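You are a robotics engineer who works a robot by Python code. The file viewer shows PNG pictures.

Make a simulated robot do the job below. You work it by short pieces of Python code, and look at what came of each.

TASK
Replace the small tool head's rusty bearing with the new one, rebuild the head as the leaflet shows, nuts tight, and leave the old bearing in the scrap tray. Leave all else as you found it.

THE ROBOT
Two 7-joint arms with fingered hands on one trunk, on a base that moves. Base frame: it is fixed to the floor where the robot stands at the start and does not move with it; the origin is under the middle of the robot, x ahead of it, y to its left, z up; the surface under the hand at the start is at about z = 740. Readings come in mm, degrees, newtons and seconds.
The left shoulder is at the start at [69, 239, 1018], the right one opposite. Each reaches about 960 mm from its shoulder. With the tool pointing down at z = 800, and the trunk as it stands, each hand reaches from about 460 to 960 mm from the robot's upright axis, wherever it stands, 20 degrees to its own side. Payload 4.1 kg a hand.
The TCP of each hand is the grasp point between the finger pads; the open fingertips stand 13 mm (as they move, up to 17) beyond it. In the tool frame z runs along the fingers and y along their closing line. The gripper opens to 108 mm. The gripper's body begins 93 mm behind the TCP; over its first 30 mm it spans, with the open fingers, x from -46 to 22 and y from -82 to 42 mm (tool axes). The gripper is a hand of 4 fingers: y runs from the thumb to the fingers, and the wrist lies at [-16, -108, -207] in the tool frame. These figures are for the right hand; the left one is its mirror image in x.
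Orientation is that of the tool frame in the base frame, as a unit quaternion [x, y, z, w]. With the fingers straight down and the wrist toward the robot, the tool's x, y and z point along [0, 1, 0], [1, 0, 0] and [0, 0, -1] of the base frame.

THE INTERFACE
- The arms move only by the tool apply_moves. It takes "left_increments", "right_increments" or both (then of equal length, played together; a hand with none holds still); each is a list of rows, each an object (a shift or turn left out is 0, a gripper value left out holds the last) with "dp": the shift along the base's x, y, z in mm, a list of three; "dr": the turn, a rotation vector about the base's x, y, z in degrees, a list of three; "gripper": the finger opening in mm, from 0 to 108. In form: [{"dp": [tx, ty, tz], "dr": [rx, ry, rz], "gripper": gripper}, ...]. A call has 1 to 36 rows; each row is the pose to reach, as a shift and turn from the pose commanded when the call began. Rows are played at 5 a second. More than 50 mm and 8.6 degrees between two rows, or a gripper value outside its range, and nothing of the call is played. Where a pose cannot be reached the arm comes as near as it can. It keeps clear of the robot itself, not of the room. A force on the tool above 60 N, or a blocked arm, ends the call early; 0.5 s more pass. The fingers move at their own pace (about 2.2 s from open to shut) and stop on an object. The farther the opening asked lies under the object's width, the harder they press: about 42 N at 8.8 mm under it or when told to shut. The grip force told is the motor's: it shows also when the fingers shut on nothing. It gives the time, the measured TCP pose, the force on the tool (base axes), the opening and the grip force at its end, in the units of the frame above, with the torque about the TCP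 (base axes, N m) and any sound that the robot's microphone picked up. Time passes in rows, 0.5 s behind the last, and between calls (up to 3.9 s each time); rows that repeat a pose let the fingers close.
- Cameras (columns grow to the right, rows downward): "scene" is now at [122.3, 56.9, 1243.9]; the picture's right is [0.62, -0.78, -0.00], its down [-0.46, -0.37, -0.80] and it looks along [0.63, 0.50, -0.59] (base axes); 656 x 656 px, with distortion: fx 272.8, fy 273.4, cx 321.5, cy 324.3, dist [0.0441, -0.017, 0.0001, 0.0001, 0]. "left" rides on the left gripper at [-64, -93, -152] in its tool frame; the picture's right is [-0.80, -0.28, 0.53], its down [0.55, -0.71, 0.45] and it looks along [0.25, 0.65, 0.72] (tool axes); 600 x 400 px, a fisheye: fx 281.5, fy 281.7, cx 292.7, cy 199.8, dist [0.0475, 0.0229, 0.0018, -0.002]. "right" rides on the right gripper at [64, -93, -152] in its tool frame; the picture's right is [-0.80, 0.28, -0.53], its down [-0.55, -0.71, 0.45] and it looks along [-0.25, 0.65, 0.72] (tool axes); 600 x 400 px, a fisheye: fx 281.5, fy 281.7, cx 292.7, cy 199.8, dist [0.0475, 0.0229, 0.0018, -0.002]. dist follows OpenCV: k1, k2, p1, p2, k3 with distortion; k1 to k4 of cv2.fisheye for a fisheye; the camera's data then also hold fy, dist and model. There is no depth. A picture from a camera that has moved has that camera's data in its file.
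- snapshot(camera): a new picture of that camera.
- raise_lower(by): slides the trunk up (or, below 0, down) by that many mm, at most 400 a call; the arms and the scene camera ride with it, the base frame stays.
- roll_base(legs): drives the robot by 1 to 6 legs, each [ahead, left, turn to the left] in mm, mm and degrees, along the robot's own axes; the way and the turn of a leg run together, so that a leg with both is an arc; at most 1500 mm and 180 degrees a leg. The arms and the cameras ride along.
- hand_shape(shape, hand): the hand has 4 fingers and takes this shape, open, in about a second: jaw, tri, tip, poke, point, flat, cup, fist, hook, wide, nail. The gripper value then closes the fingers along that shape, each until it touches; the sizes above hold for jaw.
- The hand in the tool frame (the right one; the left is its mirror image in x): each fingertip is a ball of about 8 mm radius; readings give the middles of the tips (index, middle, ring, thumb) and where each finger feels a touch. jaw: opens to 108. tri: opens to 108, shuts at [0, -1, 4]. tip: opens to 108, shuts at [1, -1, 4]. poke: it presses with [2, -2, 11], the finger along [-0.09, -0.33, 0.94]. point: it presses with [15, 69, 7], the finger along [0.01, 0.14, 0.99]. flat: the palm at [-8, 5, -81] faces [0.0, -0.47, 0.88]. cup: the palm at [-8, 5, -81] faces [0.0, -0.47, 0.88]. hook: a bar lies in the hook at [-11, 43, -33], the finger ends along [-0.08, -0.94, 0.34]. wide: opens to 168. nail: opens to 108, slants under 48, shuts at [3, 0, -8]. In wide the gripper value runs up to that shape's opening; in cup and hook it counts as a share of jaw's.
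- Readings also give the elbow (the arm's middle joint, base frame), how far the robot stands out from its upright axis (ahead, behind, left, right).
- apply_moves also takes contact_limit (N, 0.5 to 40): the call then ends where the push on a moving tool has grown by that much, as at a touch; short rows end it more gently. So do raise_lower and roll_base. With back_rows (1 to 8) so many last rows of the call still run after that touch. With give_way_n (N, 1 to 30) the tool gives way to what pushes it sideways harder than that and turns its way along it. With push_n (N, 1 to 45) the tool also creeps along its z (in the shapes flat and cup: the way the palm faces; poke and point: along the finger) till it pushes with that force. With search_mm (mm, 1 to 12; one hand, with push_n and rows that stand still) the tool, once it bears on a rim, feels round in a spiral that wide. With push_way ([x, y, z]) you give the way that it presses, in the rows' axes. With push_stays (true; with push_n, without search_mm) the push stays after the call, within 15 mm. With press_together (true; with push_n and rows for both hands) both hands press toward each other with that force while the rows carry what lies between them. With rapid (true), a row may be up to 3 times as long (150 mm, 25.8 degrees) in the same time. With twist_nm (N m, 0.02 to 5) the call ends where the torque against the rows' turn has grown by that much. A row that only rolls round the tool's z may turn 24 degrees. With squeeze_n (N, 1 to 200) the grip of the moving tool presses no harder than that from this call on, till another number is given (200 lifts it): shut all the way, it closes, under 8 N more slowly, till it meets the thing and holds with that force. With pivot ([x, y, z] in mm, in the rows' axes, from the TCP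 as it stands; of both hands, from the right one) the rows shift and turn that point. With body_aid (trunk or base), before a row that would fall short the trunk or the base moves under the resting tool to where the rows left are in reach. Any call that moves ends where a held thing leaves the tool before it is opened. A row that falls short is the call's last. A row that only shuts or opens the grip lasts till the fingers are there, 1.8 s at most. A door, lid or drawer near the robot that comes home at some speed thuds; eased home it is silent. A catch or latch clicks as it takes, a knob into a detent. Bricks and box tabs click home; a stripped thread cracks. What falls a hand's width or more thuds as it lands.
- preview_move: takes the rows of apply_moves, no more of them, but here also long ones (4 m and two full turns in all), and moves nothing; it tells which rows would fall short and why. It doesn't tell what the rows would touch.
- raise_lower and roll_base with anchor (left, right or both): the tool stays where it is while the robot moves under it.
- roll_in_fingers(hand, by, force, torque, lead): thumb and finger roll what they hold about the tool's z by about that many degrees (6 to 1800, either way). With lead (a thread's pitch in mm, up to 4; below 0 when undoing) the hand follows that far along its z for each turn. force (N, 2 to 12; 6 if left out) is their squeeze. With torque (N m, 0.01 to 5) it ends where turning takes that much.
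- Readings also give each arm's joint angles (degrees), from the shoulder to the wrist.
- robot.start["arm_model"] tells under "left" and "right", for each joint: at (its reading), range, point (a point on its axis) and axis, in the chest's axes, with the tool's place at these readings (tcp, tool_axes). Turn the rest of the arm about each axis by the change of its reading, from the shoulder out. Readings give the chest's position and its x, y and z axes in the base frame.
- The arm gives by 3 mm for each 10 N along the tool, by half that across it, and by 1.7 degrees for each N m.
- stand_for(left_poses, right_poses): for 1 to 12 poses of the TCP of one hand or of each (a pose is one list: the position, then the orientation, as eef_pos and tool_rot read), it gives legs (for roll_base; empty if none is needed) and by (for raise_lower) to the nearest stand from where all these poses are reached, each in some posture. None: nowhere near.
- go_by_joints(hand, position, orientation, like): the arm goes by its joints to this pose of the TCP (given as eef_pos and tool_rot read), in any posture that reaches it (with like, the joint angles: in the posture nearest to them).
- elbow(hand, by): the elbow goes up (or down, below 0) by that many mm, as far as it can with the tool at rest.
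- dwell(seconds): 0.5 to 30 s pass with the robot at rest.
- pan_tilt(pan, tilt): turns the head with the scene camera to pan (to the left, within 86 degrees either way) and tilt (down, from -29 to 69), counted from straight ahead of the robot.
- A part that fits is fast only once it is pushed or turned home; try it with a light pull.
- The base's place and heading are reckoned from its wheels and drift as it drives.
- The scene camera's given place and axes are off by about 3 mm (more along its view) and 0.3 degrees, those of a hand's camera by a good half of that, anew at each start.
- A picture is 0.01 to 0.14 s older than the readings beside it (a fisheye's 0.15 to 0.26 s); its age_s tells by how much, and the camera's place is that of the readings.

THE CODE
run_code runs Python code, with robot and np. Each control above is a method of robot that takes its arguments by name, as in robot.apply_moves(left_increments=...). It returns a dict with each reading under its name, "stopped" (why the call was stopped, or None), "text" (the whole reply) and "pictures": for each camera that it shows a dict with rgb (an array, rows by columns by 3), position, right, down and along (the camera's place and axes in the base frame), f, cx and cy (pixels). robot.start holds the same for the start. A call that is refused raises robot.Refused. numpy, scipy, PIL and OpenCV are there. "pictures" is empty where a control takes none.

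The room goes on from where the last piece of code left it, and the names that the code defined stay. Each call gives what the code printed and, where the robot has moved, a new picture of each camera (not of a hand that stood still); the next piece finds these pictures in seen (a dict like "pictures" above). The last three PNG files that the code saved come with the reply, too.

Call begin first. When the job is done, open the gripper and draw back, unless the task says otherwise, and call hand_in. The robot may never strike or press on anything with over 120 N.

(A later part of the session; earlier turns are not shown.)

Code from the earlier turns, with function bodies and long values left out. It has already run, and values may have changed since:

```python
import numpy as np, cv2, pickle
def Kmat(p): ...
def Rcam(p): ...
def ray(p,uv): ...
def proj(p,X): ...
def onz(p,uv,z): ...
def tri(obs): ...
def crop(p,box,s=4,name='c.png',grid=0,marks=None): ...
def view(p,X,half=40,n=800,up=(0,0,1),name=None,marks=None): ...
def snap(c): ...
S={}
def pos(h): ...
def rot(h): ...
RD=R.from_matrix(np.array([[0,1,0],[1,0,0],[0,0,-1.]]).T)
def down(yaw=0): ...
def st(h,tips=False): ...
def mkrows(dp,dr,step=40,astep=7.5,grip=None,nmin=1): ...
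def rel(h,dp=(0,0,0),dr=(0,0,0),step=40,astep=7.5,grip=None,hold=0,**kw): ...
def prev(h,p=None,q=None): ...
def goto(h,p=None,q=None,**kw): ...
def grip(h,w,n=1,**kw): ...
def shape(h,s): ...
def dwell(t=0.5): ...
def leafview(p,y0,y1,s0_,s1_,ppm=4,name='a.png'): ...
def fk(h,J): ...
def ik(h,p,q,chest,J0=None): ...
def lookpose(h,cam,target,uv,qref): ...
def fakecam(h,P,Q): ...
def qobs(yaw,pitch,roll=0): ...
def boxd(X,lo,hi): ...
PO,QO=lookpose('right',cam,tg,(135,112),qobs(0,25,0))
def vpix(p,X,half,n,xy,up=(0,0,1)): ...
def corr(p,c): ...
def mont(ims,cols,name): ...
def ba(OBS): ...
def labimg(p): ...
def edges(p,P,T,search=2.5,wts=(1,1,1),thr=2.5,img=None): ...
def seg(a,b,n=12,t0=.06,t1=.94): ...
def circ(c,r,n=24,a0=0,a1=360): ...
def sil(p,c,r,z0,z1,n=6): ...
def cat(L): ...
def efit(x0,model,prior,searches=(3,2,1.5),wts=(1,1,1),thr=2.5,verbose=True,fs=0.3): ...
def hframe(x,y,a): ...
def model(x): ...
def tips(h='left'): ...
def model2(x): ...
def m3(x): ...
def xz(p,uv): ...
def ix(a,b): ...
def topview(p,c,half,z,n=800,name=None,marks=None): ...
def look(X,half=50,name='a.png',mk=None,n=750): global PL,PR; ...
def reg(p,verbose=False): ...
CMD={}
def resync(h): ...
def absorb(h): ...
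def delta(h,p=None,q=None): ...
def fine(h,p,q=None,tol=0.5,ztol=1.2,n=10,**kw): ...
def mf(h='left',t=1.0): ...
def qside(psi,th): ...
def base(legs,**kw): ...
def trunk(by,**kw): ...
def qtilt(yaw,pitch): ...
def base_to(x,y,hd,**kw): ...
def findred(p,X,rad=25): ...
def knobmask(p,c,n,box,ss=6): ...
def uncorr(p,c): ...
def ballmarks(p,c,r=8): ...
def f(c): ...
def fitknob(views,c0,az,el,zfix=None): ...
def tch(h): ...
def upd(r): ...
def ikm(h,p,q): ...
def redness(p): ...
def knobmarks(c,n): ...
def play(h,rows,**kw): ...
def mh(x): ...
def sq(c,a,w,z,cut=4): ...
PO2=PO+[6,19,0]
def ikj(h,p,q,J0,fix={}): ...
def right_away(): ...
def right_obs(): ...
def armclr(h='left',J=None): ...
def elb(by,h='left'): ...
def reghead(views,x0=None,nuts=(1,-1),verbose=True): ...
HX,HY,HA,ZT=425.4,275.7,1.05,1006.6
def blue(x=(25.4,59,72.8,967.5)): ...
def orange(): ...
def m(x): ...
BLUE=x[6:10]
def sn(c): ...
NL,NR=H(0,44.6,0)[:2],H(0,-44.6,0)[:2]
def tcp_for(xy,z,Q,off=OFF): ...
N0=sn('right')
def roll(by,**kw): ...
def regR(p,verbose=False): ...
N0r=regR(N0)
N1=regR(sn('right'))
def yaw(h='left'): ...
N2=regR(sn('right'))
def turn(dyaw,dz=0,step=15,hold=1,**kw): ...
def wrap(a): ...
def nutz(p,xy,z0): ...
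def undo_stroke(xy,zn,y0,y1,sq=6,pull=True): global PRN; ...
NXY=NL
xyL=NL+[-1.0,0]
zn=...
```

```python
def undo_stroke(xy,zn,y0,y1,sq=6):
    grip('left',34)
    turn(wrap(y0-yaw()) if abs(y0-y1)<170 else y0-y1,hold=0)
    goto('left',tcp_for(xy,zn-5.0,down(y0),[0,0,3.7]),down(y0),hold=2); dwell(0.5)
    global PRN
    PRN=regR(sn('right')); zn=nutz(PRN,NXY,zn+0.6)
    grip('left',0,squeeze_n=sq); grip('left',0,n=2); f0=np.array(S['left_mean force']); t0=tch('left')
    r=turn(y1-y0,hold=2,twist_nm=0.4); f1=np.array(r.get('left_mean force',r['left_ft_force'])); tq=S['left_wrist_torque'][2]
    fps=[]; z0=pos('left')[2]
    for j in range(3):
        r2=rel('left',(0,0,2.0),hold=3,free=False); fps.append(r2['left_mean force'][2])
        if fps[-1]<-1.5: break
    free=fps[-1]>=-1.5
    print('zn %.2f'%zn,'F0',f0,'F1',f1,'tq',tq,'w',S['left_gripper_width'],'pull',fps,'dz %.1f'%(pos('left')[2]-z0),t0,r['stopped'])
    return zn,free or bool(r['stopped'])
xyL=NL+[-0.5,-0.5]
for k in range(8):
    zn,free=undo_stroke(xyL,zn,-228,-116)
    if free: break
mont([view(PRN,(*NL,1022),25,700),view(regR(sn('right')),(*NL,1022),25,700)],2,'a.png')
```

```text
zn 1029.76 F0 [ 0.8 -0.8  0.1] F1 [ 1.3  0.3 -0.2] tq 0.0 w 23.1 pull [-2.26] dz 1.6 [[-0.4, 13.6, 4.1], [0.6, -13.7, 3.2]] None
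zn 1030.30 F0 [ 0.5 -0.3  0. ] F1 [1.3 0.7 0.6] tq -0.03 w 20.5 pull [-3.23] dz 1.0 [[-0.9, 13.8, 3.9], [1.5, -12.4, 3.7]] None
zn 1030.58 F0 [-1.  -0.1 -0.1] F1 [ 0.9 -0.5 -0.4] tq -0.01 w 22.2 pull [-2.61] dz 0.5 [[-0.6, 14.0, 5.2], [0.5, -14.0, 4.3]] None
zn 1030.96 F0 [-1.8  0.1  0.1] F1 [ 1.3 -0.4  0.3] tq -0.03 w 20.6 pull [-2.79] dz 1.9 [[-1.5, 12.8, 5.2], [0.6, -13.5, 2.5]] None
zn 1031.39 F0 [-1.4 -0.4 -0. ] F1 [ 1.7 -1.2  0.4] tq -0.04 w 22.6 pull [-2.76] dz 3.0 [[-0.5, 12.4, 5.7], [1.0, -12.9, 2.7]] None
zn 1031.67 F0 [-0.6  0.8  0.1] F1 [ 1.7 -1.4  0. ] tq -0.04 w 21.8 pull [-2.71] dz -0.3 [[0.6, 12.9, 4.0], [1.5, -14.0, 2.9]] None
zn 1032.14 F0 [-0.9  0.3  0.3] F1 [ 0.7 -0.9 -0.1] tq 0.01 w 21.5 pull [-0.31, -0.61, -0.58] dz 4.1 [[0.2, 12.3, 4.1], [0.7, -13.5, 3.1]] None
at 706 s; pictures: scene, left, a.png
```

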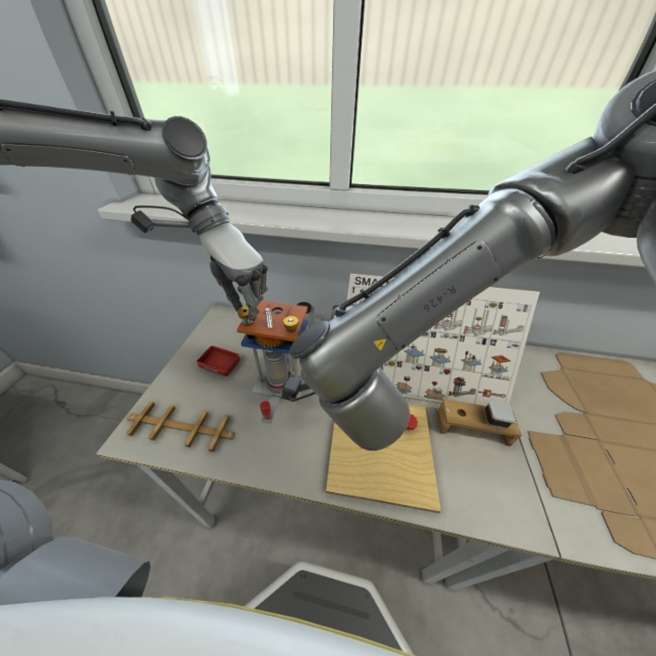

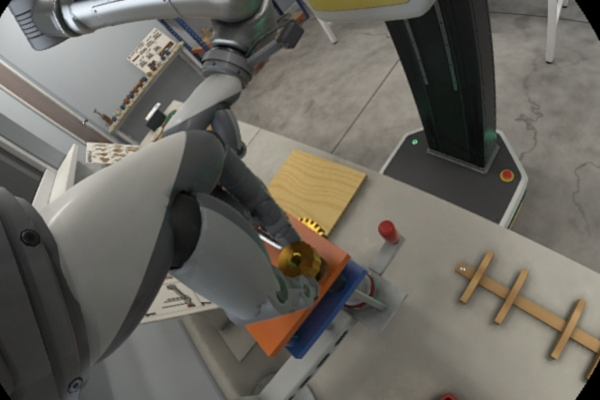

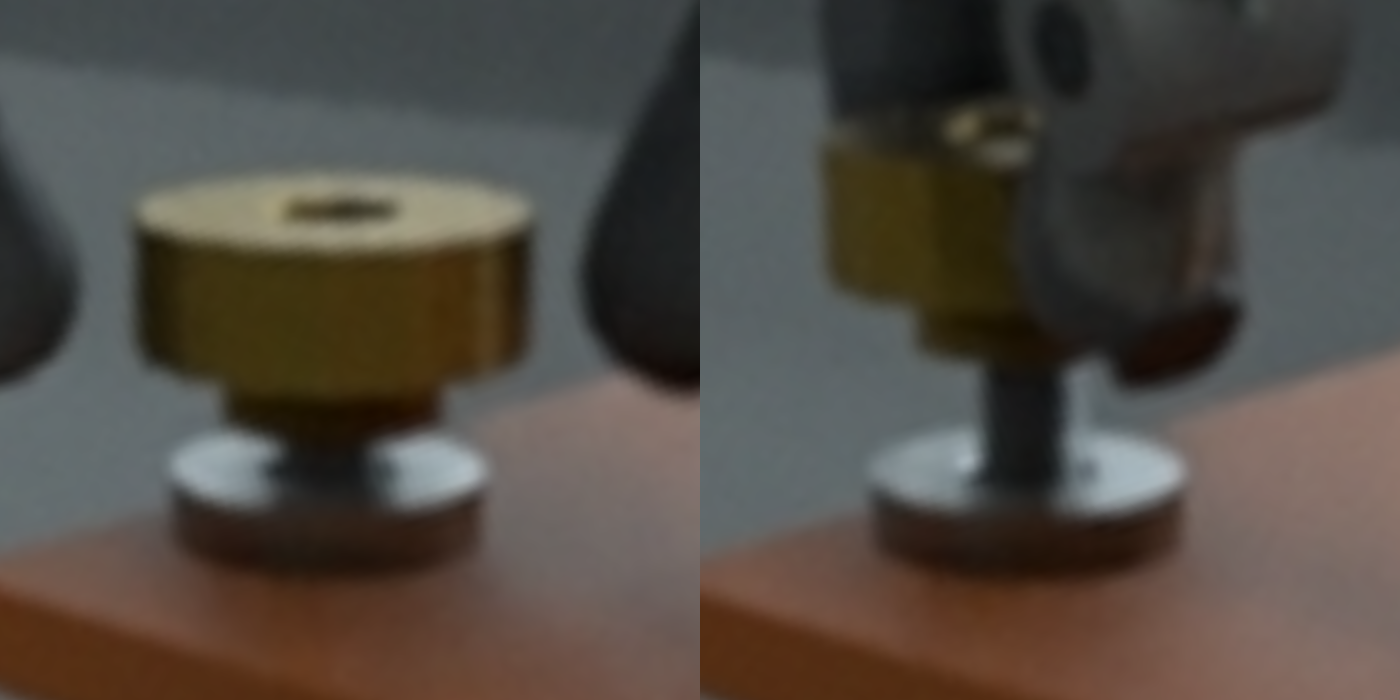

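```python
r=rel('left',(0,0,18),step=2,contact_limit=3); st('left')
assert not r['stopped']
r=rel('left',(0,10,25),step=10)
QT=down(-70)
r=goto('left',(420,480,1050),QT,step=25); r=goto('left',(420,590,900),QT,step=25); st('left',1)
r=goto('left',(420,590,790),QT,step=15,hold=2); dwell(0.5); st('left',1); print(armclr())
E1=sn('left'); topview(E1,(450,520),150,743,800,'a.png')
```

```text
left t 708.7 pos [ 425.4  319.9 1055.2] rpy [  -0.2   -0.3 -116. ] F [-1.0, -0.5, -1.3] T [-0.01, 0.0, -0.02] w 20.3 gf 6.0 stop: None
   > left_touch: [[0.4, 11.9, 4.8], -, -, [1.2, -14.3, 3.2]]
   > left joints allow a turn about the tool's z of: [140.0, -80.0]
left t 713.8 pos [418.9 590.1 897.8] rpy [  0.    0.  -70.1] F [0.5, -0.1, -0.6] T [-0.01, 0.03, -0.01] w 21.6 gf 5.9 stop: None
   tips [[-0.5, 18.0, 4.2], [8.9, -1.5, -63.2], [27.4, -4.0, -70.8], [1.3, -20.9, 3.0]] J [97.6, 100.3, -117.5, 101.0, 145.2, -51.9, -80.0] elb [96.0, 674.3, 1274.0]
   > left_touch: [[-0.7, 11.1, 3.8], -, -, [1.1, -14.0, 3.4]]
   > left joints allow a turn about the tool's z of: [140.0, -30.0]
left t 716.8 pos [419.4 589.4 789.1] rpy [  0.1   0.1 -70.1] F [-0.2, 0.4, -1.6] T [0.01, -0.02, -0.04] w 21.3 gf 6.3 stop: None
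   tips [[-0.5, 18.0, 4.2], [8.9, -1.5, -63.2], [27.4, -4.0, -70.8], [1.1, -20.9, 4.1]] J [76.1, 92.4, -108.2, 95.7, 150.0, -42.8, -90.8] elb [139.8, 673.3, 1229.6]
   > left_mean force: [-0.12, -0.31, -0.68]
   > left_touch: [[0.2, 11.8, 4.3], -, -, [0.7, -14.5, 2.8]]
   > right_mean force: [-0.13, 0.46, 0.24]
328
at 717 s; pictures: scene, left, a.png
```

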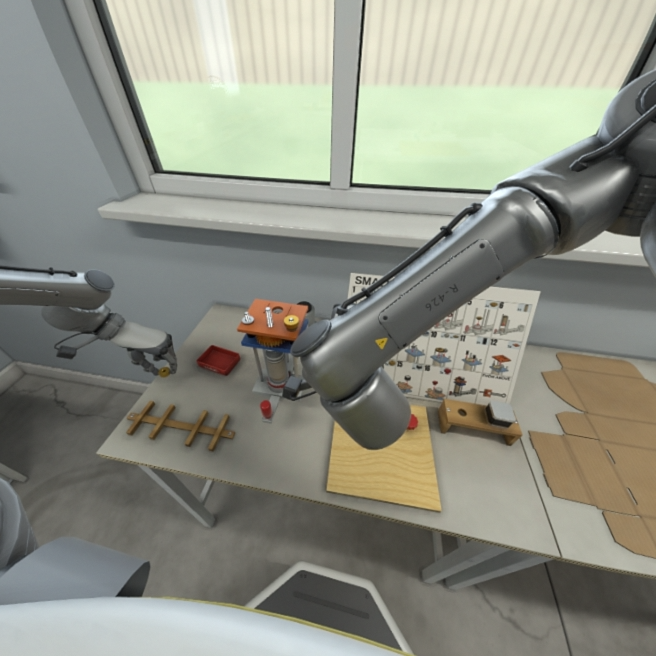

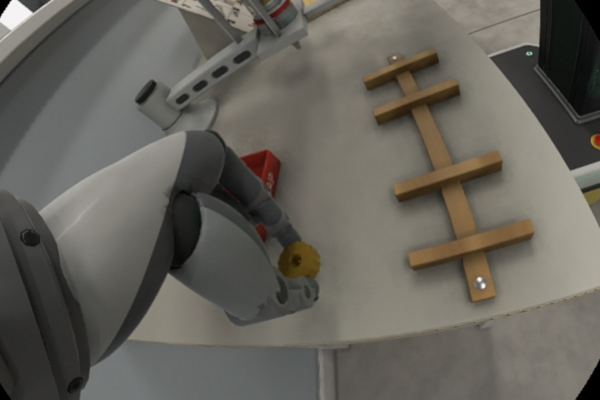

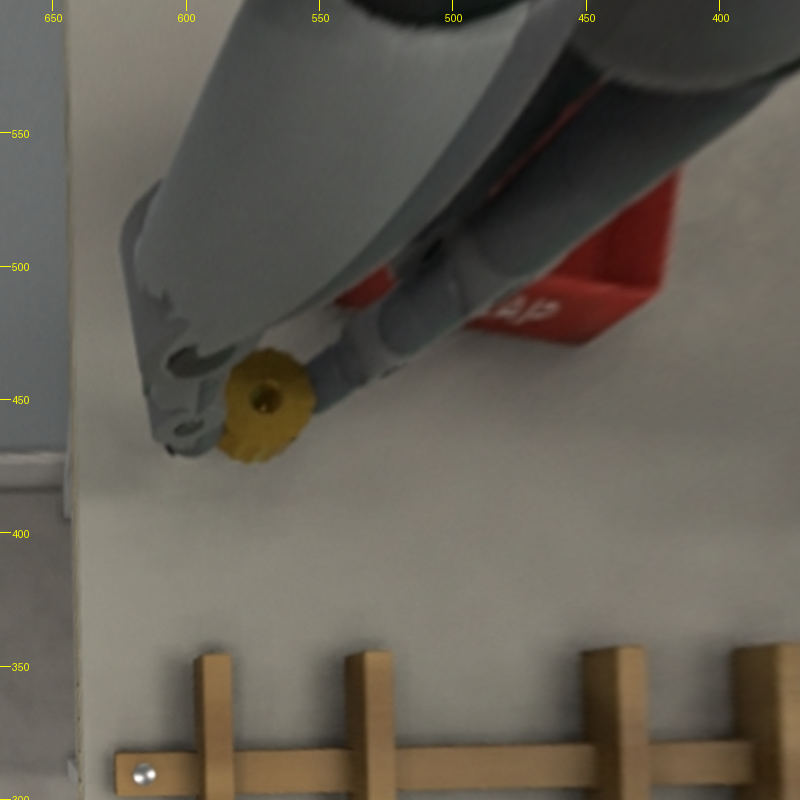

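```python
def setdown(zexp,w_open,lim=2.5,lift=45):
    r=goto('left',[*CMD['left'][0][:2],zexp+7],step=5,contact_limit=3)
    if not r['stopped']: r=rel('left',(0,0,-16),step=1.2,contact_limit=lim)
    f=mf(t=0.5); st('left'); assert r['stopped']
    P=(pos('left'),rot('left'))
    grip('left',w_open); rel('left',(0,0,lift),step=8,hold=2); dwell(0.5)
    return P
NUT1=setdown(757.7,40)
E2=sn('left'); topview(E2,NUT1[0][:2],40,NUT1[0][2]+1.5,600,'a.png')
```

```text
left t 722.0 pos [419.8 589.1 753.8] rpy [  0.1   0.1 -70.1] F [-0.4, 0.5, 0.9] T [0.01, 0.0, 0.0] w 21.7 gf 6.1 stop: None
   > left_mean force: [-0.32, 0.95, 2.11]
   > left_touch: [[0.1, 11.4, 4.4], -, -, [0.8, -14.9, 2.7]]
   > right_mean force: [-0.29, 0.08, 0.42]
at 726 s; pictures: scene, left, a.png
```

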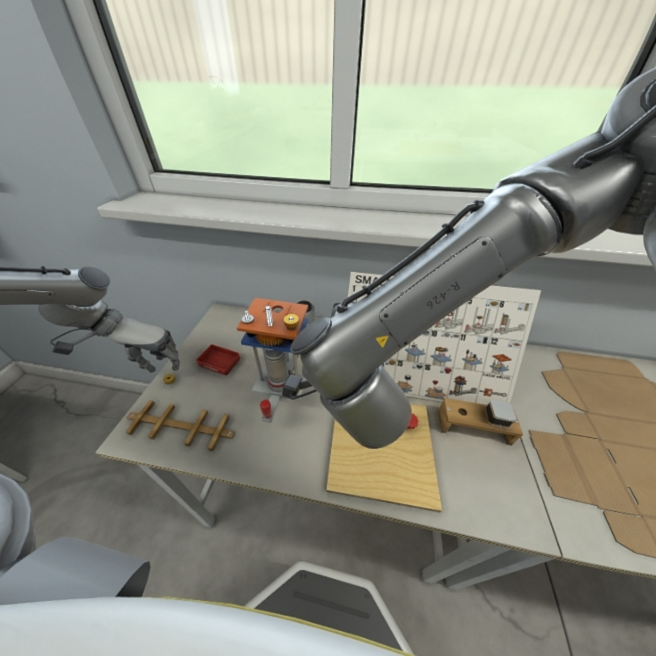

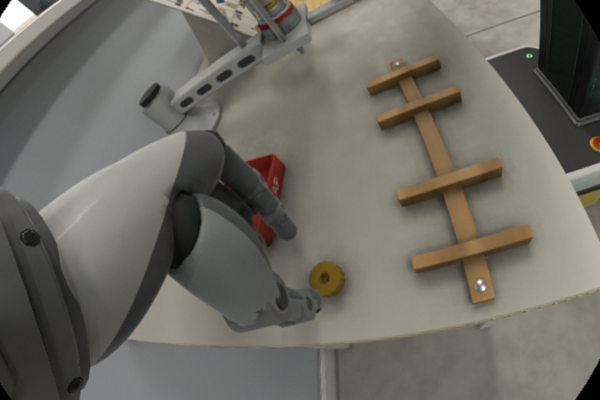

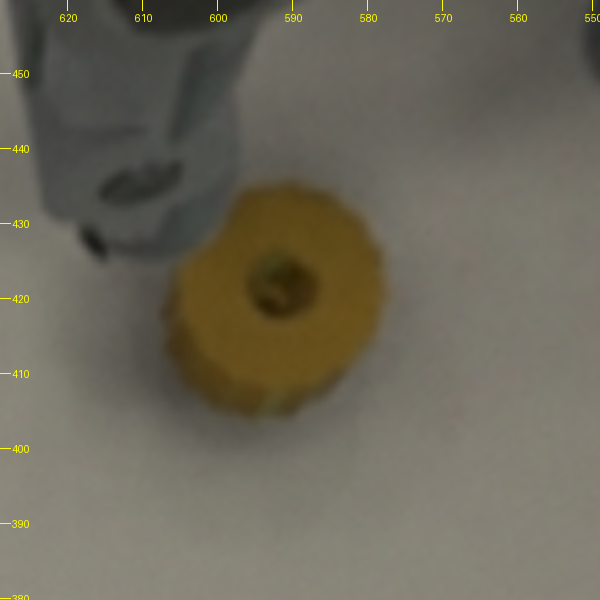

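```python
goto('left',(420,560,950),QT,step=30); goto('left',(420,450,1100),QT,step=30)
PO2=PO2+[0,-30,0]; goto('right',PO2,QO,step=15,hold=2)
goto('left',(HX+45,HY+10,1100),down(-60),hold=2); dwell(0.5); print(reghead([sn('left')],nuts=(-1,)))
goto('left',(HX+30,HY-10,1095),down(-85),hold=2); dwell(0.5); print(reghead([sn('left')],nuts=(-1,)))
print(regR(sn('right'),True)['shift'])
xyR=NR+[-0.3,-0.3]; NXY=NR
goto('left',(*xyR,1090),down(-116),grip=36); 
t=robot.preview_move(left_increments=[{'dr':[0,0,-15*i],'dp':[0,0,-64]} for i in range(0,9)])['text']; print(t.split('\n')[0])
r=goto('left',tcp_for(xyR,1021.8,down(-116)),down(-116),step=4,contact_limit=4); dwell(0.5); st('left',1)
look((*NR,1025),45)
```

```text
n/med res [(66, 0.23)]
[ 426.5  274.5    0.9 1006.2]
n/med res [(65, 0.15)]
[ 424.6  274.8    0.9 1006.5]
n/med res [(29, 0.41)]
[-0.6  0.1  0.8]
every row is in reach
left t 740.3 pos [ 425.4  230.9 1025.7] rpy [  -0.2    0.1 -115.9] F [0.0, 0.1, 0.6] T [0.0, -0.02, -0.02] w 35.6 gf 0.0 stop: None
   tips [[0.1, 24.9, 3.7], [9.5, -3.8, -51.4], [27.3, -6.9, -58.1], [1.4, -26.1, 3.6]] J [92.5, 71.0, -75.2, 117.7, 136.4, -65.9, -56.6] elb [270.6, 587.0, 1266.7]
   > left_mean force: [0.45, -0.13, 0.04]
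   > right_mean force: [-0.22, -0.17, 0.16]
at 740 s; pictures: scene, right, left, a.png
```

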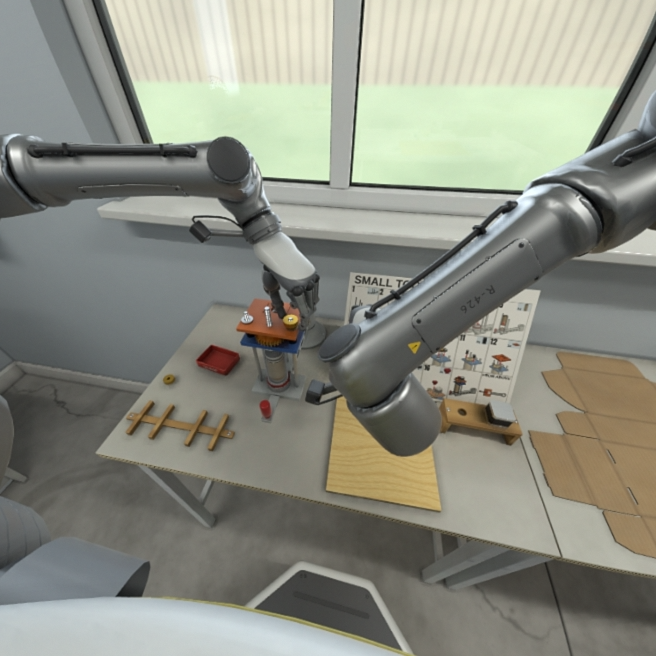

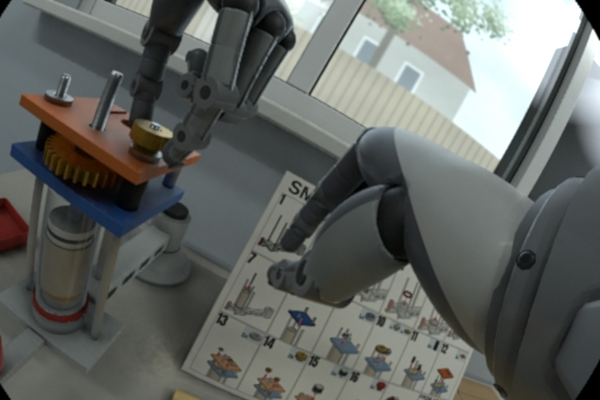

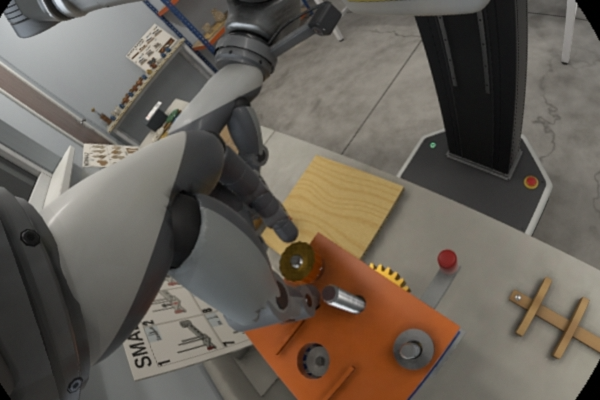

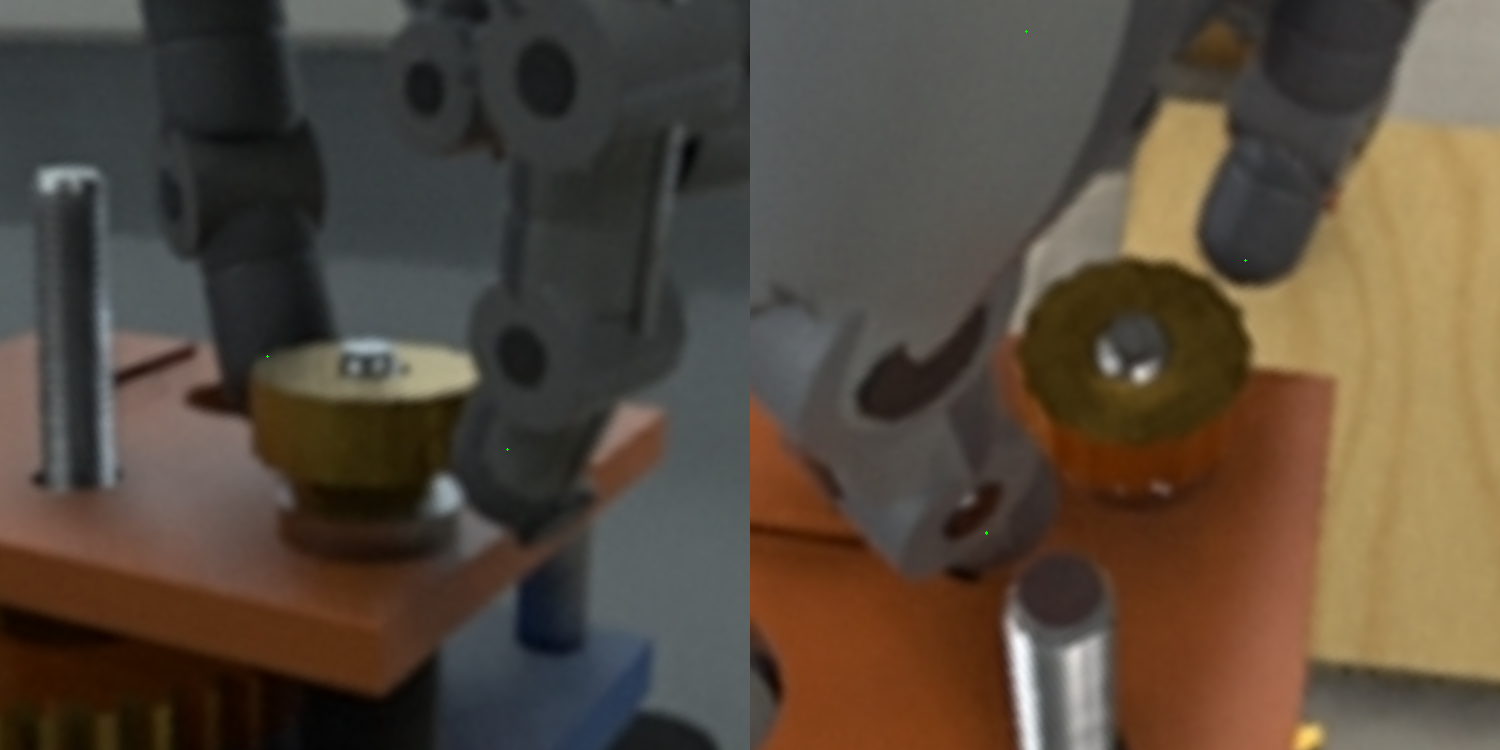

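```python
turn(-112,hold=0); fine('left',tcp_for(xyR,1021.8,down(-228),[0,0,3.7]),down(-228),tol=0.6); st('left',1)
grip('left',0,squeeze_n=10); grip('left',0,n=2); st('left')
log=[]
for i in range(14):
    r=turn(2.5 if i<8 else 5,hold=1); log.append((round(yaw(),1),S['left_wrist_torque'][2])); 
    if abs(S['left_wrist_torque'][2])>0.45: break
print(log); st('left')
```

```text
left t 744.2 pos [ 426.2  230.5 1024.9] rpy [ -0.2   0.2 132.2] F [0.5, 0.5, 0.1] T [0.04, -0.02, 0.01] w 35.6 gf 0.0 stop: None
   tips [[0.1, 24.9, 3.7], [9.5, -3.8, -51.4], [27.3, -6.9, -58.1], [1.4, -26.1, 3.6]] J [107.5, 48.4, -87.9, 112.3, 131.1, -108.0, -144.5] elb [346.7, 442.2, 1318.7]
   > left joints allow a turn about the tool's z of: [40.0, -160.0]
left t 746.2 pos [ 425.9  230.3 1024.5] rpy [ -0.2   0.1 132.3] F [-1.6, -0.3, 0.5] T [-0.01, 0.03, 0.03] w 24.6 gf 9.7 stop: None
   > left_mean force: [-1.4, -0.66, 0.48]
   > left_touch: [[-0.4, 15.1, 3.8], -, -, [0.0, -12.9, 3.2]]
   > right_mean force: [0.31, 0.15, 0.25]
   > left joints allow a turn about the tool's z of: [40.0, -160.0]
[(np.float64(134.6), 0.02), (np.float64(136.9), 0.03), (np.float64(139.3), -0.02), (np.float64(141.8), -0.02), (np.float64(144.4), -0.02), (np.float64(147.0), -0.03), (np.float64(149.5), -0.04), (np.float64(152.0), -0.01), (np.float64(156.8), -0.07), (np.float64(161.9), -0.03), (np.float64(166.9), -0.01), (np.float64(171.8), -0.02), (np.float64(176.8), -0.08), (np.float64(-178.1), -0.03)]
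left t 758.8 pos [ 426.4  230.9 1025.2] rpy [  -0.    -0.2 -178.1] F [-0.8, 1.0, -0.3] T [0.0, 0.0, -0.03] w 27.1 gf 4.8 stop: None
   > left_touch: [[-1.2, 14.3, 4.1], -, -, [0.1, -12.3, 3.3]]
   > left joints allow a turn about the tool's z of: [90.0, -110.0]
at 759 s; pictures: scene, left
```

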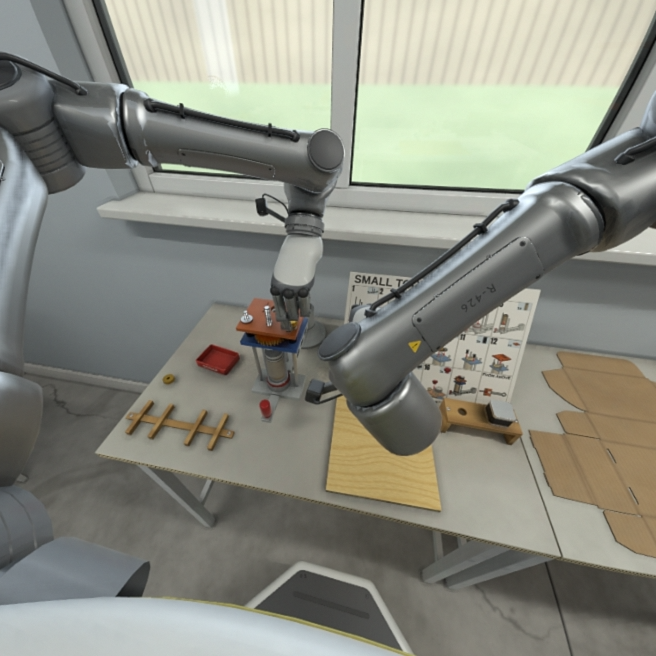

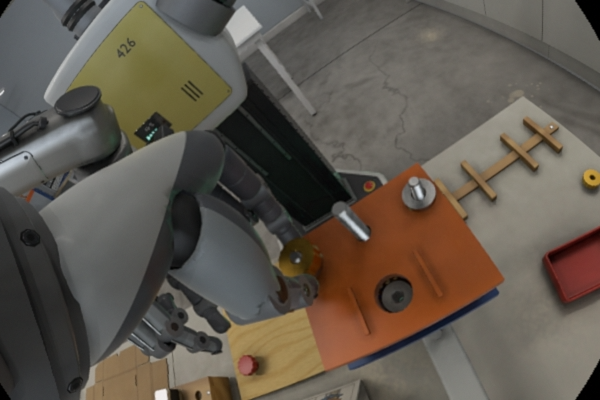

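```python
turn(wrap(-116-yaw()))
zn=1026.8
for k in range(15):
    zn,free=undo_stroke(xyR,zn,-228,-116)
    if free: break
mont([view(PRN,(*NR,1022),25,700),view(regR(sn('right')),(*NR,1022),25,700)],2,'a.png')
```

```text
zn 1027.01 F0 [-1.7  1.1  0.1] F1 [1.6 0.4 0.1] tq -0.02 w 23.4 pull [-1.59] dz 0.5 [[-0.3, 14.0, 4.1], [0.3, -12.6, 2.5]] None
zn 1026.94 F0 [-0.3  0.1  0.3] F1 [ 2.9  1.6 -0. ] tq -0.04 w 23.2 pull [-2.73] dz 0.9 [[0.6, 15.0, 4.3], [0.3, -11.6, 2.8]] None
zn 1027.20 F0 [-0.9  0.6 -0.2] F1 [2.1 0.6 0.4] tq 0.02 w 23.6 pull [-3.43] dz 0.5 [[0.3, 14.1, 3.8], [1.0, -11.8, 3.0]] None
zn 1027.56 F0 [-1.1 -0.5 -0.5] F1 [1.9 0.3 0.4] tq 0.02 w 23.3 pull [-2.3] dz 0.4 [[0.5, 14.7, 4.0], [1.5, -11.6, 2.8]] None
zn 1027.92 F0 [-1.  -0.2  0. ] F1 [ 1.2 -1.1  0.4] tq -0.01 w 22.0 pull [-1.97] dz 0.7 [[-0.5, 14.1, 4.9], [1.7, -13.5, 2.5]] None
zn 1028.37 F0 [-1.9  1.6 -0. ] F1 [-0.3 -1.2  0.2] tq -0.02 w 21.4 pull [-3.08] dz 1.2 [[0.6, 12.4, 5.3], [1.0, -12.3, 3.1]] None
zn 1028.77 F0 [-0.9  0.9  0.2] F1 [ 2.1 -0.7  0.4] tq -0.04 w 21.8 pull [-1.57] dz 0.5 [[-0.4, 14.1, 5.3], [1.4, -12.2, 3.0]] None
zn 1029.12 F0 [-0.5 -0.2 -0.1] F1 [0.8 1.  1. ] tq 0.0 w 22.3 pull [-1.93] dz 0.1 [[0.3, 14.5, 4.6], [-0.1, -13.2, 2.6]] None
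zn 1029.50 F0 [-1.3  1.5 -0.3] F1 [0.3 0.9 0.2] tq -0.02 w 22.6 pull [-1.76] dz 1.1 [[0.3, 13.5, 4.5], [1.6, -11.5, 3.2]] None
zn 1029.95 F0 [-1.9  1.  -0. ] F1 [ 2.4 -0.8  0.8] tq -0.02 w 20.6 pull [-1.48, -4.14] dz 1.8 [[-1.2, 14.6, 3.7], [0.6, -12.8, 2.3]] None
zn 1030.25 F0 [-2.4  1.6 -0.1] F1 [ 1.5 -0.4  0.2] tq -0.04 w 20.6 pull [-1.93] dz -0.4 [[-0.3, 13.7, 4.9], [1.0, -13.3, 3.3]] None
zn 1030.65 F0 [ 0.  -0.2 -0.2] F1 [1.8 0.7 1. ] tq -0.04 w 21.1 pull [-1.76] dz 2.2 [[-0.6, 14.7, 3.6], [1.1, -11.6, 3.1]] None
zn 1031.24 F0 [-1.4  1.4  0.2] F1 [ 0.5 -0.5 -0.2] tq -0.03 w 20.8 pull [-0.4, -0.68, -0.36] dz 5.5 [[0.2, 13.8, 4.8], [1.2, -13.1, 3.6]] None
at 906 s; pictures: scene, left, a.png
```

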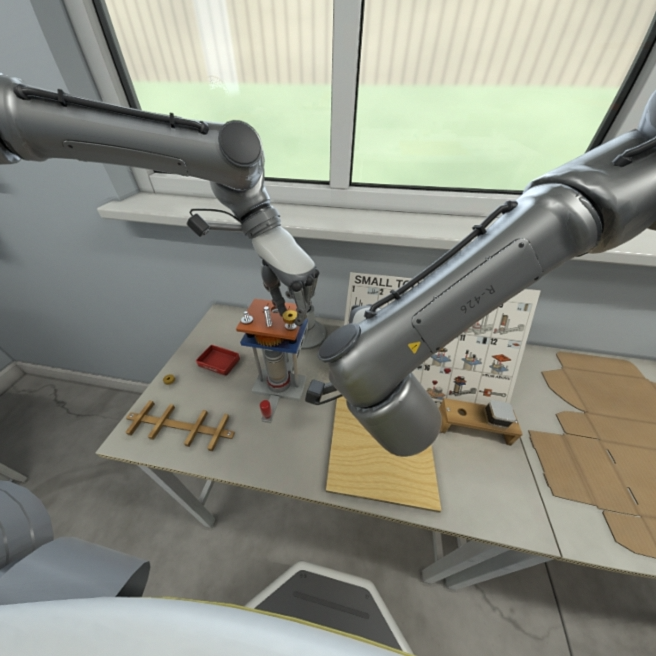

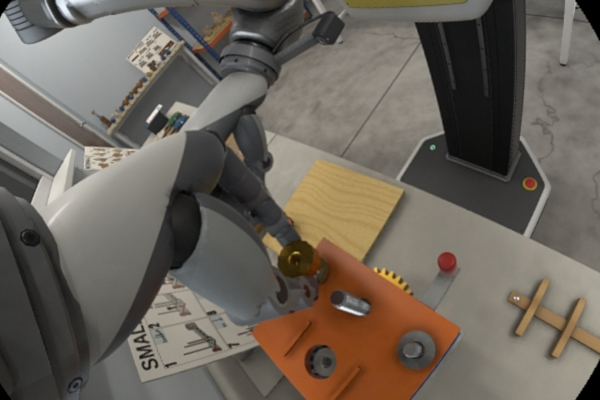

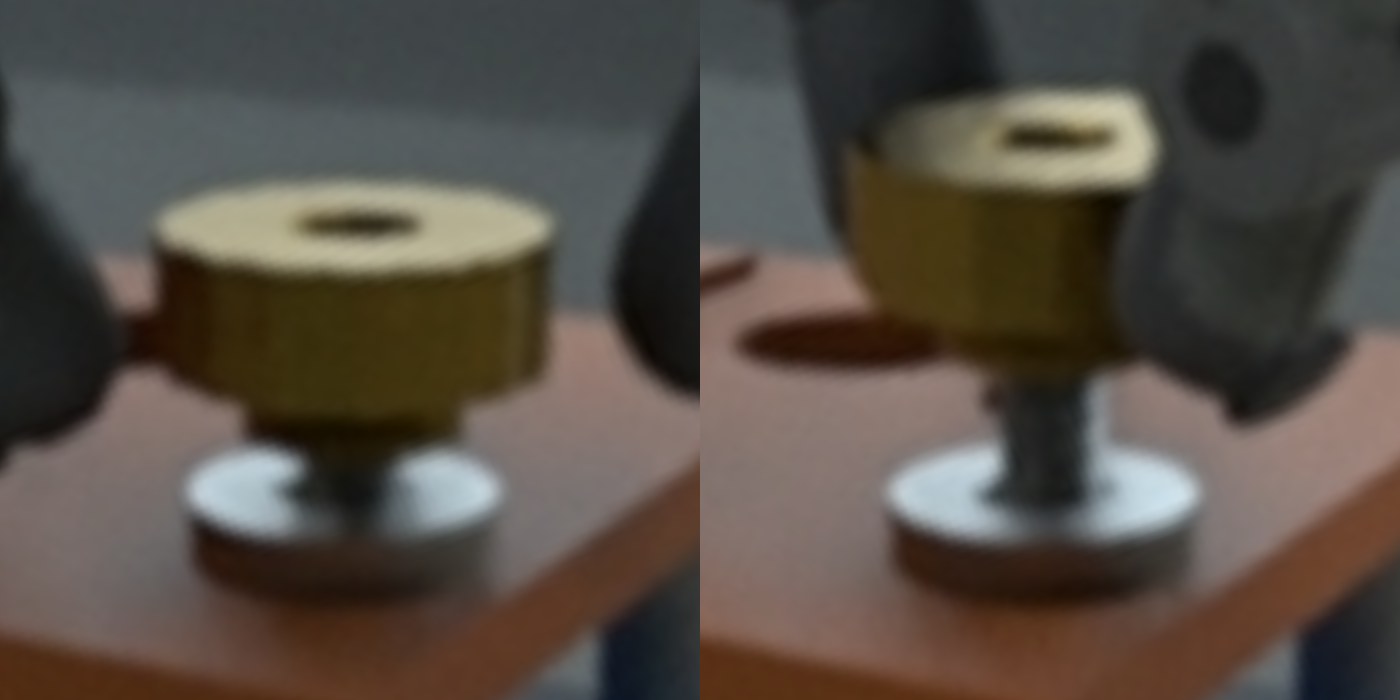

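```python
r=rel('left',(0,0,18),step=2,contact_limit=3); st('left')
assert not r['stopped']
rel('left',(0,0,35),step=10)
r=goto('left',(420,400,1100),QT,step=25); r=goto('left',(420,525,1000),QT,step=25); r=goto('left',(420,525,790),QT,step=25,hold=2); st('left',1)
assert not r['stopped'] and tch('left')
NUT2=setdown(754,40)
E3=sn('left'); topview(E3,(420,557),70,755.3,700,'a.png')
```

```text
left t 908.7 pos [ 426.9  232.7 1052.9] rpy [  -0.2   -0.1 -116.3] F [0.1, 1.0, -0.5] T [-0.02, 0.0, 0.01] w 21.0 gf 5.4 stop: None
   > left_touch: [[0.5, 12.8, 5.1], -, -, [0.8, -14.2, 2.8]]
   > left joints allow a turn about the tool's z of: [150.0, -60.0]
left t 917.4 pos [420.4 525.8 790.5] rpy [ -0.1   0.1 -70.3] F [-0.1, 0.3, -0.6] T [0.01, -0.02, 0.04] w 22.1 gf 5.8 stop: None
   tips [[-1.1, 18.0, 4.2], [9.4, -1.6, -64.3], [27.4, -5.3, -70.7], [0.4, -21.2, 3.1]] J [84.7, 90.7, -116.2, 106.0, 145.7, -33.5, -81.9] elb [155.5, 666.3, 1240.1]
   > left_mean force: [0.31, -0.34, -0.98]
   > left_touch: [[-1.9, 12.6, 3.0], -, -, [1.2, -13.7, 2.9]]
   > right_mean force: [-0.16, 0.27, -0.01]
   > left joints allow a turn about the tool's z of: [160.0, -30.0]
left t 921.8 pos [419.5 524.9 753.6] rpy [ -0.1   0.1 -70.3] F [0.7, -1.1, 1.8] T [-0.07, 0.01, -0.01] w 22.3 gf 5.6 stop: None
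   > left_mean force: [-0.1, -0.17, 1.05]
   > left_touch: [[-0.9, 13.6, 5.4], -, -, [0.4, -13.7, 3.7]]
   > right_mean force: [0.2, -0.09, 0.07]
at 926 s; pictures: scene, left, a.png
```

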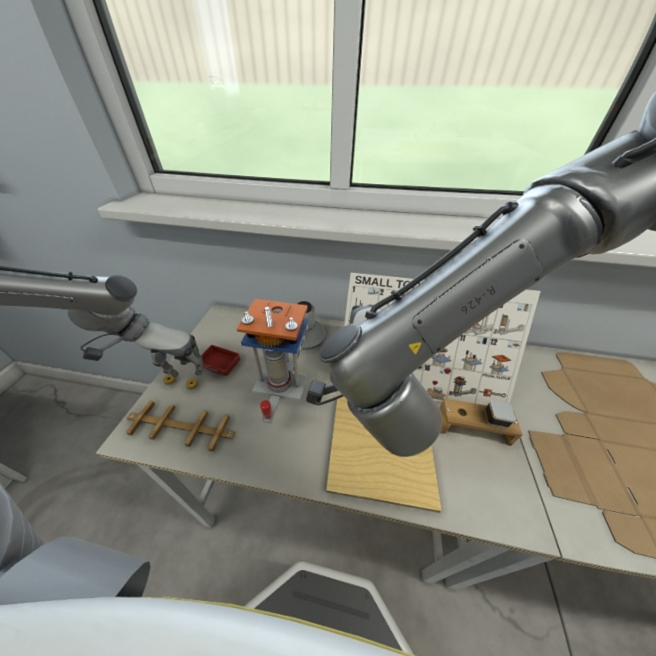

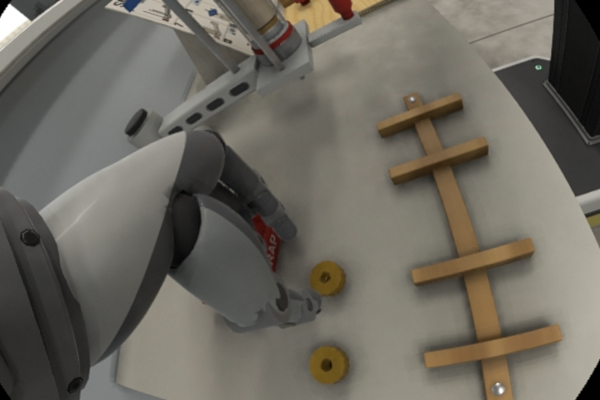

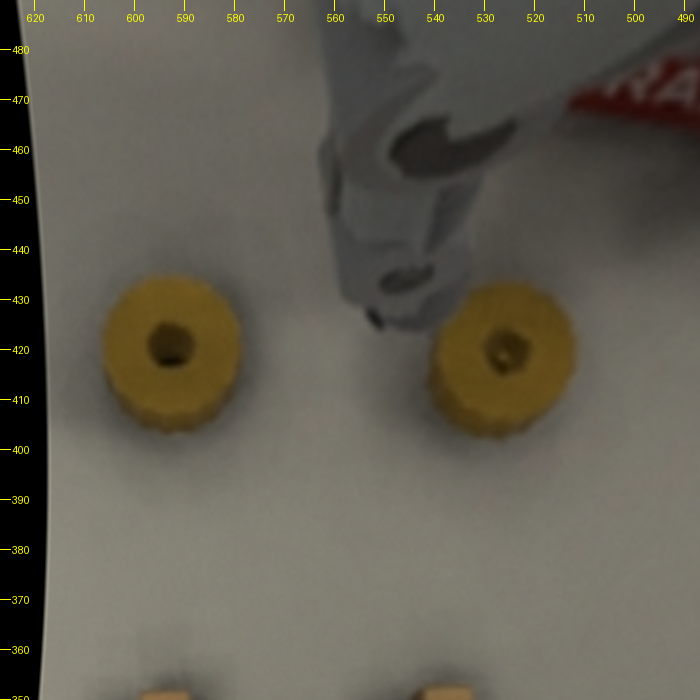

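```python
goto('left',(420,520,950),QT,step=30); goto('left',(425,400,1100),down(-100),step=30)
shape('left','nail'); grip('left',32); st('left',1)
T=np.array(S['left_fingertips']); NOFF=np.array([-0.8,0.3,0])
QW=down(-170)
goto('left',tcp_for(NL,1060,QW,NOFF),QW,step=20)
r=goto('left',tcp_for(NL,1014,QW,NOFF),QW,step=4,contact_limit=3); fine('left',tcp_for(NL,1013,QW,NOFF),QW,tol=0.5); dwell(0.5); st('left',1)
look((*NL,1012),40)
```

```text
left t 933.0 pos [ 426.   402.1 1098.4] rpy [ -0.2  -0.1 -99.5] F [0.7, -0.9, -0.2] T [-0.01, 0.0, -0.02] w 32.5 gf 0.1 stop: None
   tips [[-1.7, 22.9, -8.2], [9.1, -3.6, -51.6], [27.1, -8.0, -60.0], [-0.2, -25.6, -8.3]] J [111.4, 91.9, -95.6, 110.2, 147.5, -74.5, -65.4] elb [145.0, 643.0, 1322.3]
   > left_mean force: [0.11, -0.13, -0.05]
   > right_mean force: [-0.09, -0.09, 0.06]
   > left joints allow a turn about the tool's z of: [130.0, -90.0]
left t 942.2 pos [ 425.1  320.  1013.1] rpy [   0.2    0.1 -170.3] F [0.1, 0.7, -0.1] T [0.01, 0.0, -0.03] w 32.9 gf 0.0 stop: None
   tips [[0.0, 23.7, -8.5], [9.1, -3.6, -51.6], [27.1, -8.0, -60.0], [-0.2, -25.6, -8.3]] J [101.0, 66.5, -89.1, 107.4, 142.5, -96.0, -112.2] elb [291.5, 554.3, 1292.0]
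   > left_mean force: [0.24, 0.08, 0.29]
   > right_mean force: [-0.02, 0.0, -0.12]
at 942 s; pictures: scene, left, a.png
```

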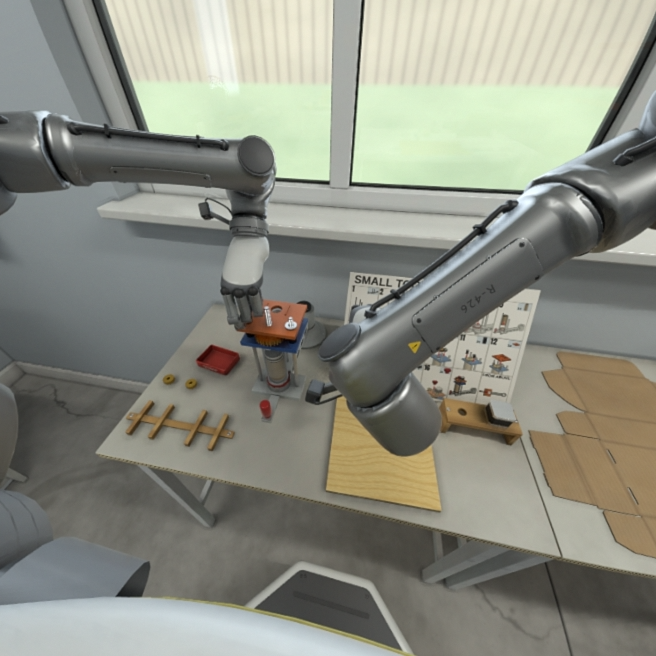

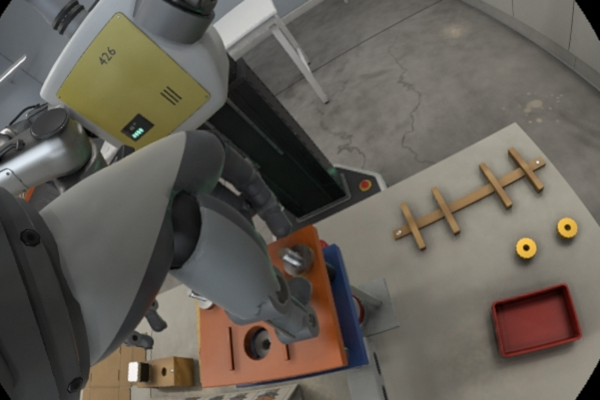

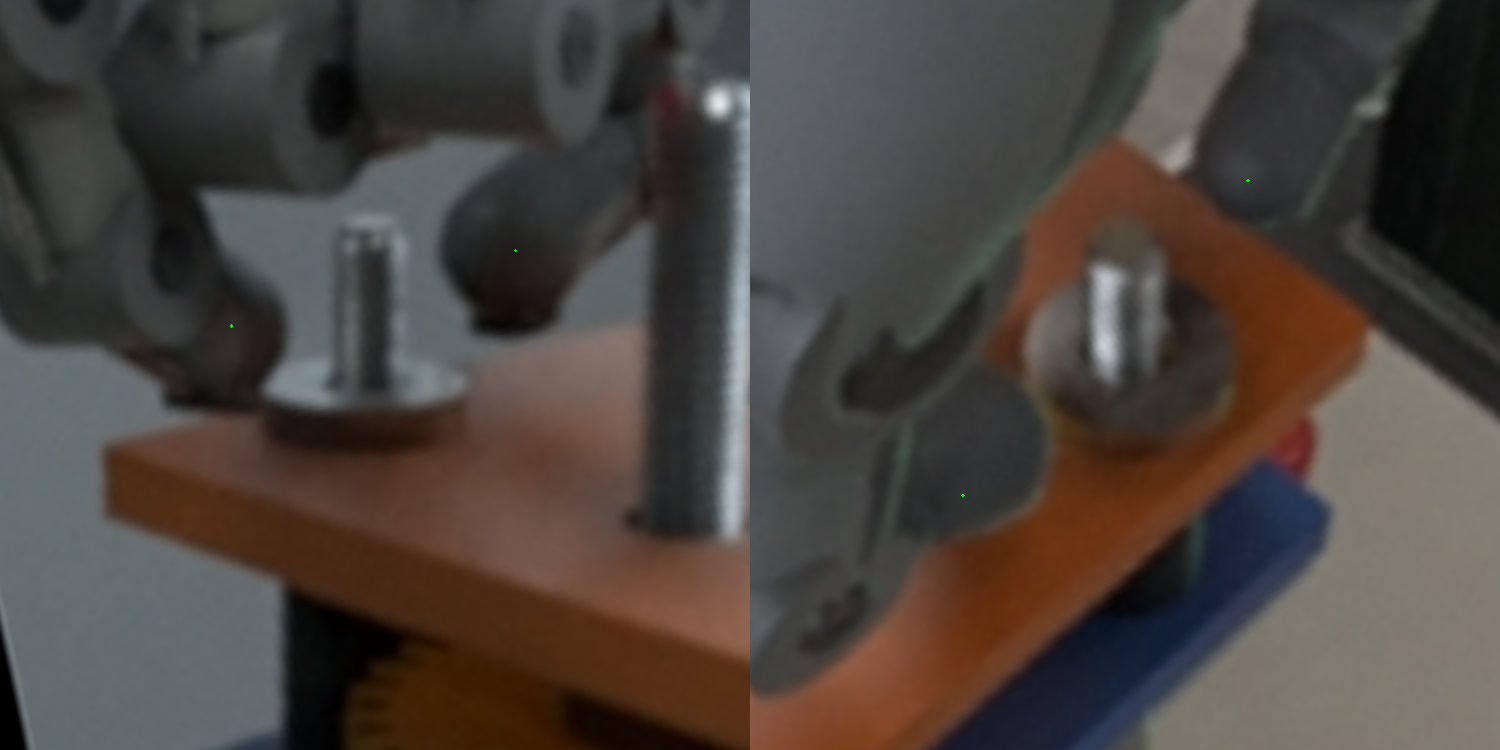

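```python
NOFF=np.array([-0.6,-0.6,0]); QW=down(-195)
fine('left',tcp_for(NL,1012.5,QW,NOFF),QW,tol=0.5); st('left')
r=play('left',[{'dp':[0,0,0]}]*12,push_n=3); st('left',1)
r=play('left',[{'gripper':0}]*6,push_n=3,squeeze_n=5); st('left',1)
look((*NL,1012),30)
```

```text
left t 944.9 pos [ 423.3  319.8 1013. ] rpy [  0.1  -0.1 165. ] F [-0.5, 0.0, -0.7] T [0.0, -0.01, 0.01] w 32.9 gf 0.1 stop: None
   > left joints allow a turn about the tool's z of: [60.0, -150.0]
left t 947.7 pos [ 423.5  319.2 1007.1] rpy [  0.1  -0.2 165. ] F [-0.1, 0.8, 3.0] T [0.05, 0.05, 0.0] w 33.3 gf 0.2 stop: None
   tips [[0.0, 23.7, -8.5], [9.1, -3.6, -51.6], [27.1, -8.0, -60.0], [-0.2, -24.3, -9.2]] J [100.5, 62.2, -88.2, 110.2, 136.0, -103.9, -127.9] elb [310.9, 532.2, 1292.8]
   > left_mean force: [-0.21, 0.37, 1.89]
   > left_touch: [[-4.6, 21.7, 1.3], -, -, [-4.9, -21.2, -0.5]]
   > right_mean force: [0.02, -0.02, -0.1]
   > left joints allow a turn about the tool's z of: [60.0, -150.0]
left t 949.6 pos [ 423.3  318.9 1006.6] rpy [  0.1  -0.1 165. ] F [1.4, -0.5, 3.1] T [0.05, 0.0, 0.01] w 16.7 gf 5.5 stop: None
   tips [[-3.1, 15.1, -8.3], [8.3, -5.0, -59.3], [26.9, -6.9, -67.0], [-1.7, -15.5, -9.2]] J [100.5, 62.3, -88.2, 110.4, 135.9, -103.7, -127.9] elb [310.2, 532.7, 1295.1]
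   > left_mean force: [0.06, -0.31, 2.46]
   > left_touch: [[-1.7, 10.4, -0.8], -, -, [-1.3, -10.4, -1.2]]
   > right_mean force: [-0.05, -0.05, -0.32]
   > left joints allow a turn about the tool's z of: [60.0, -150.0]
at 950 s; pictures: scene, left, a.png
```

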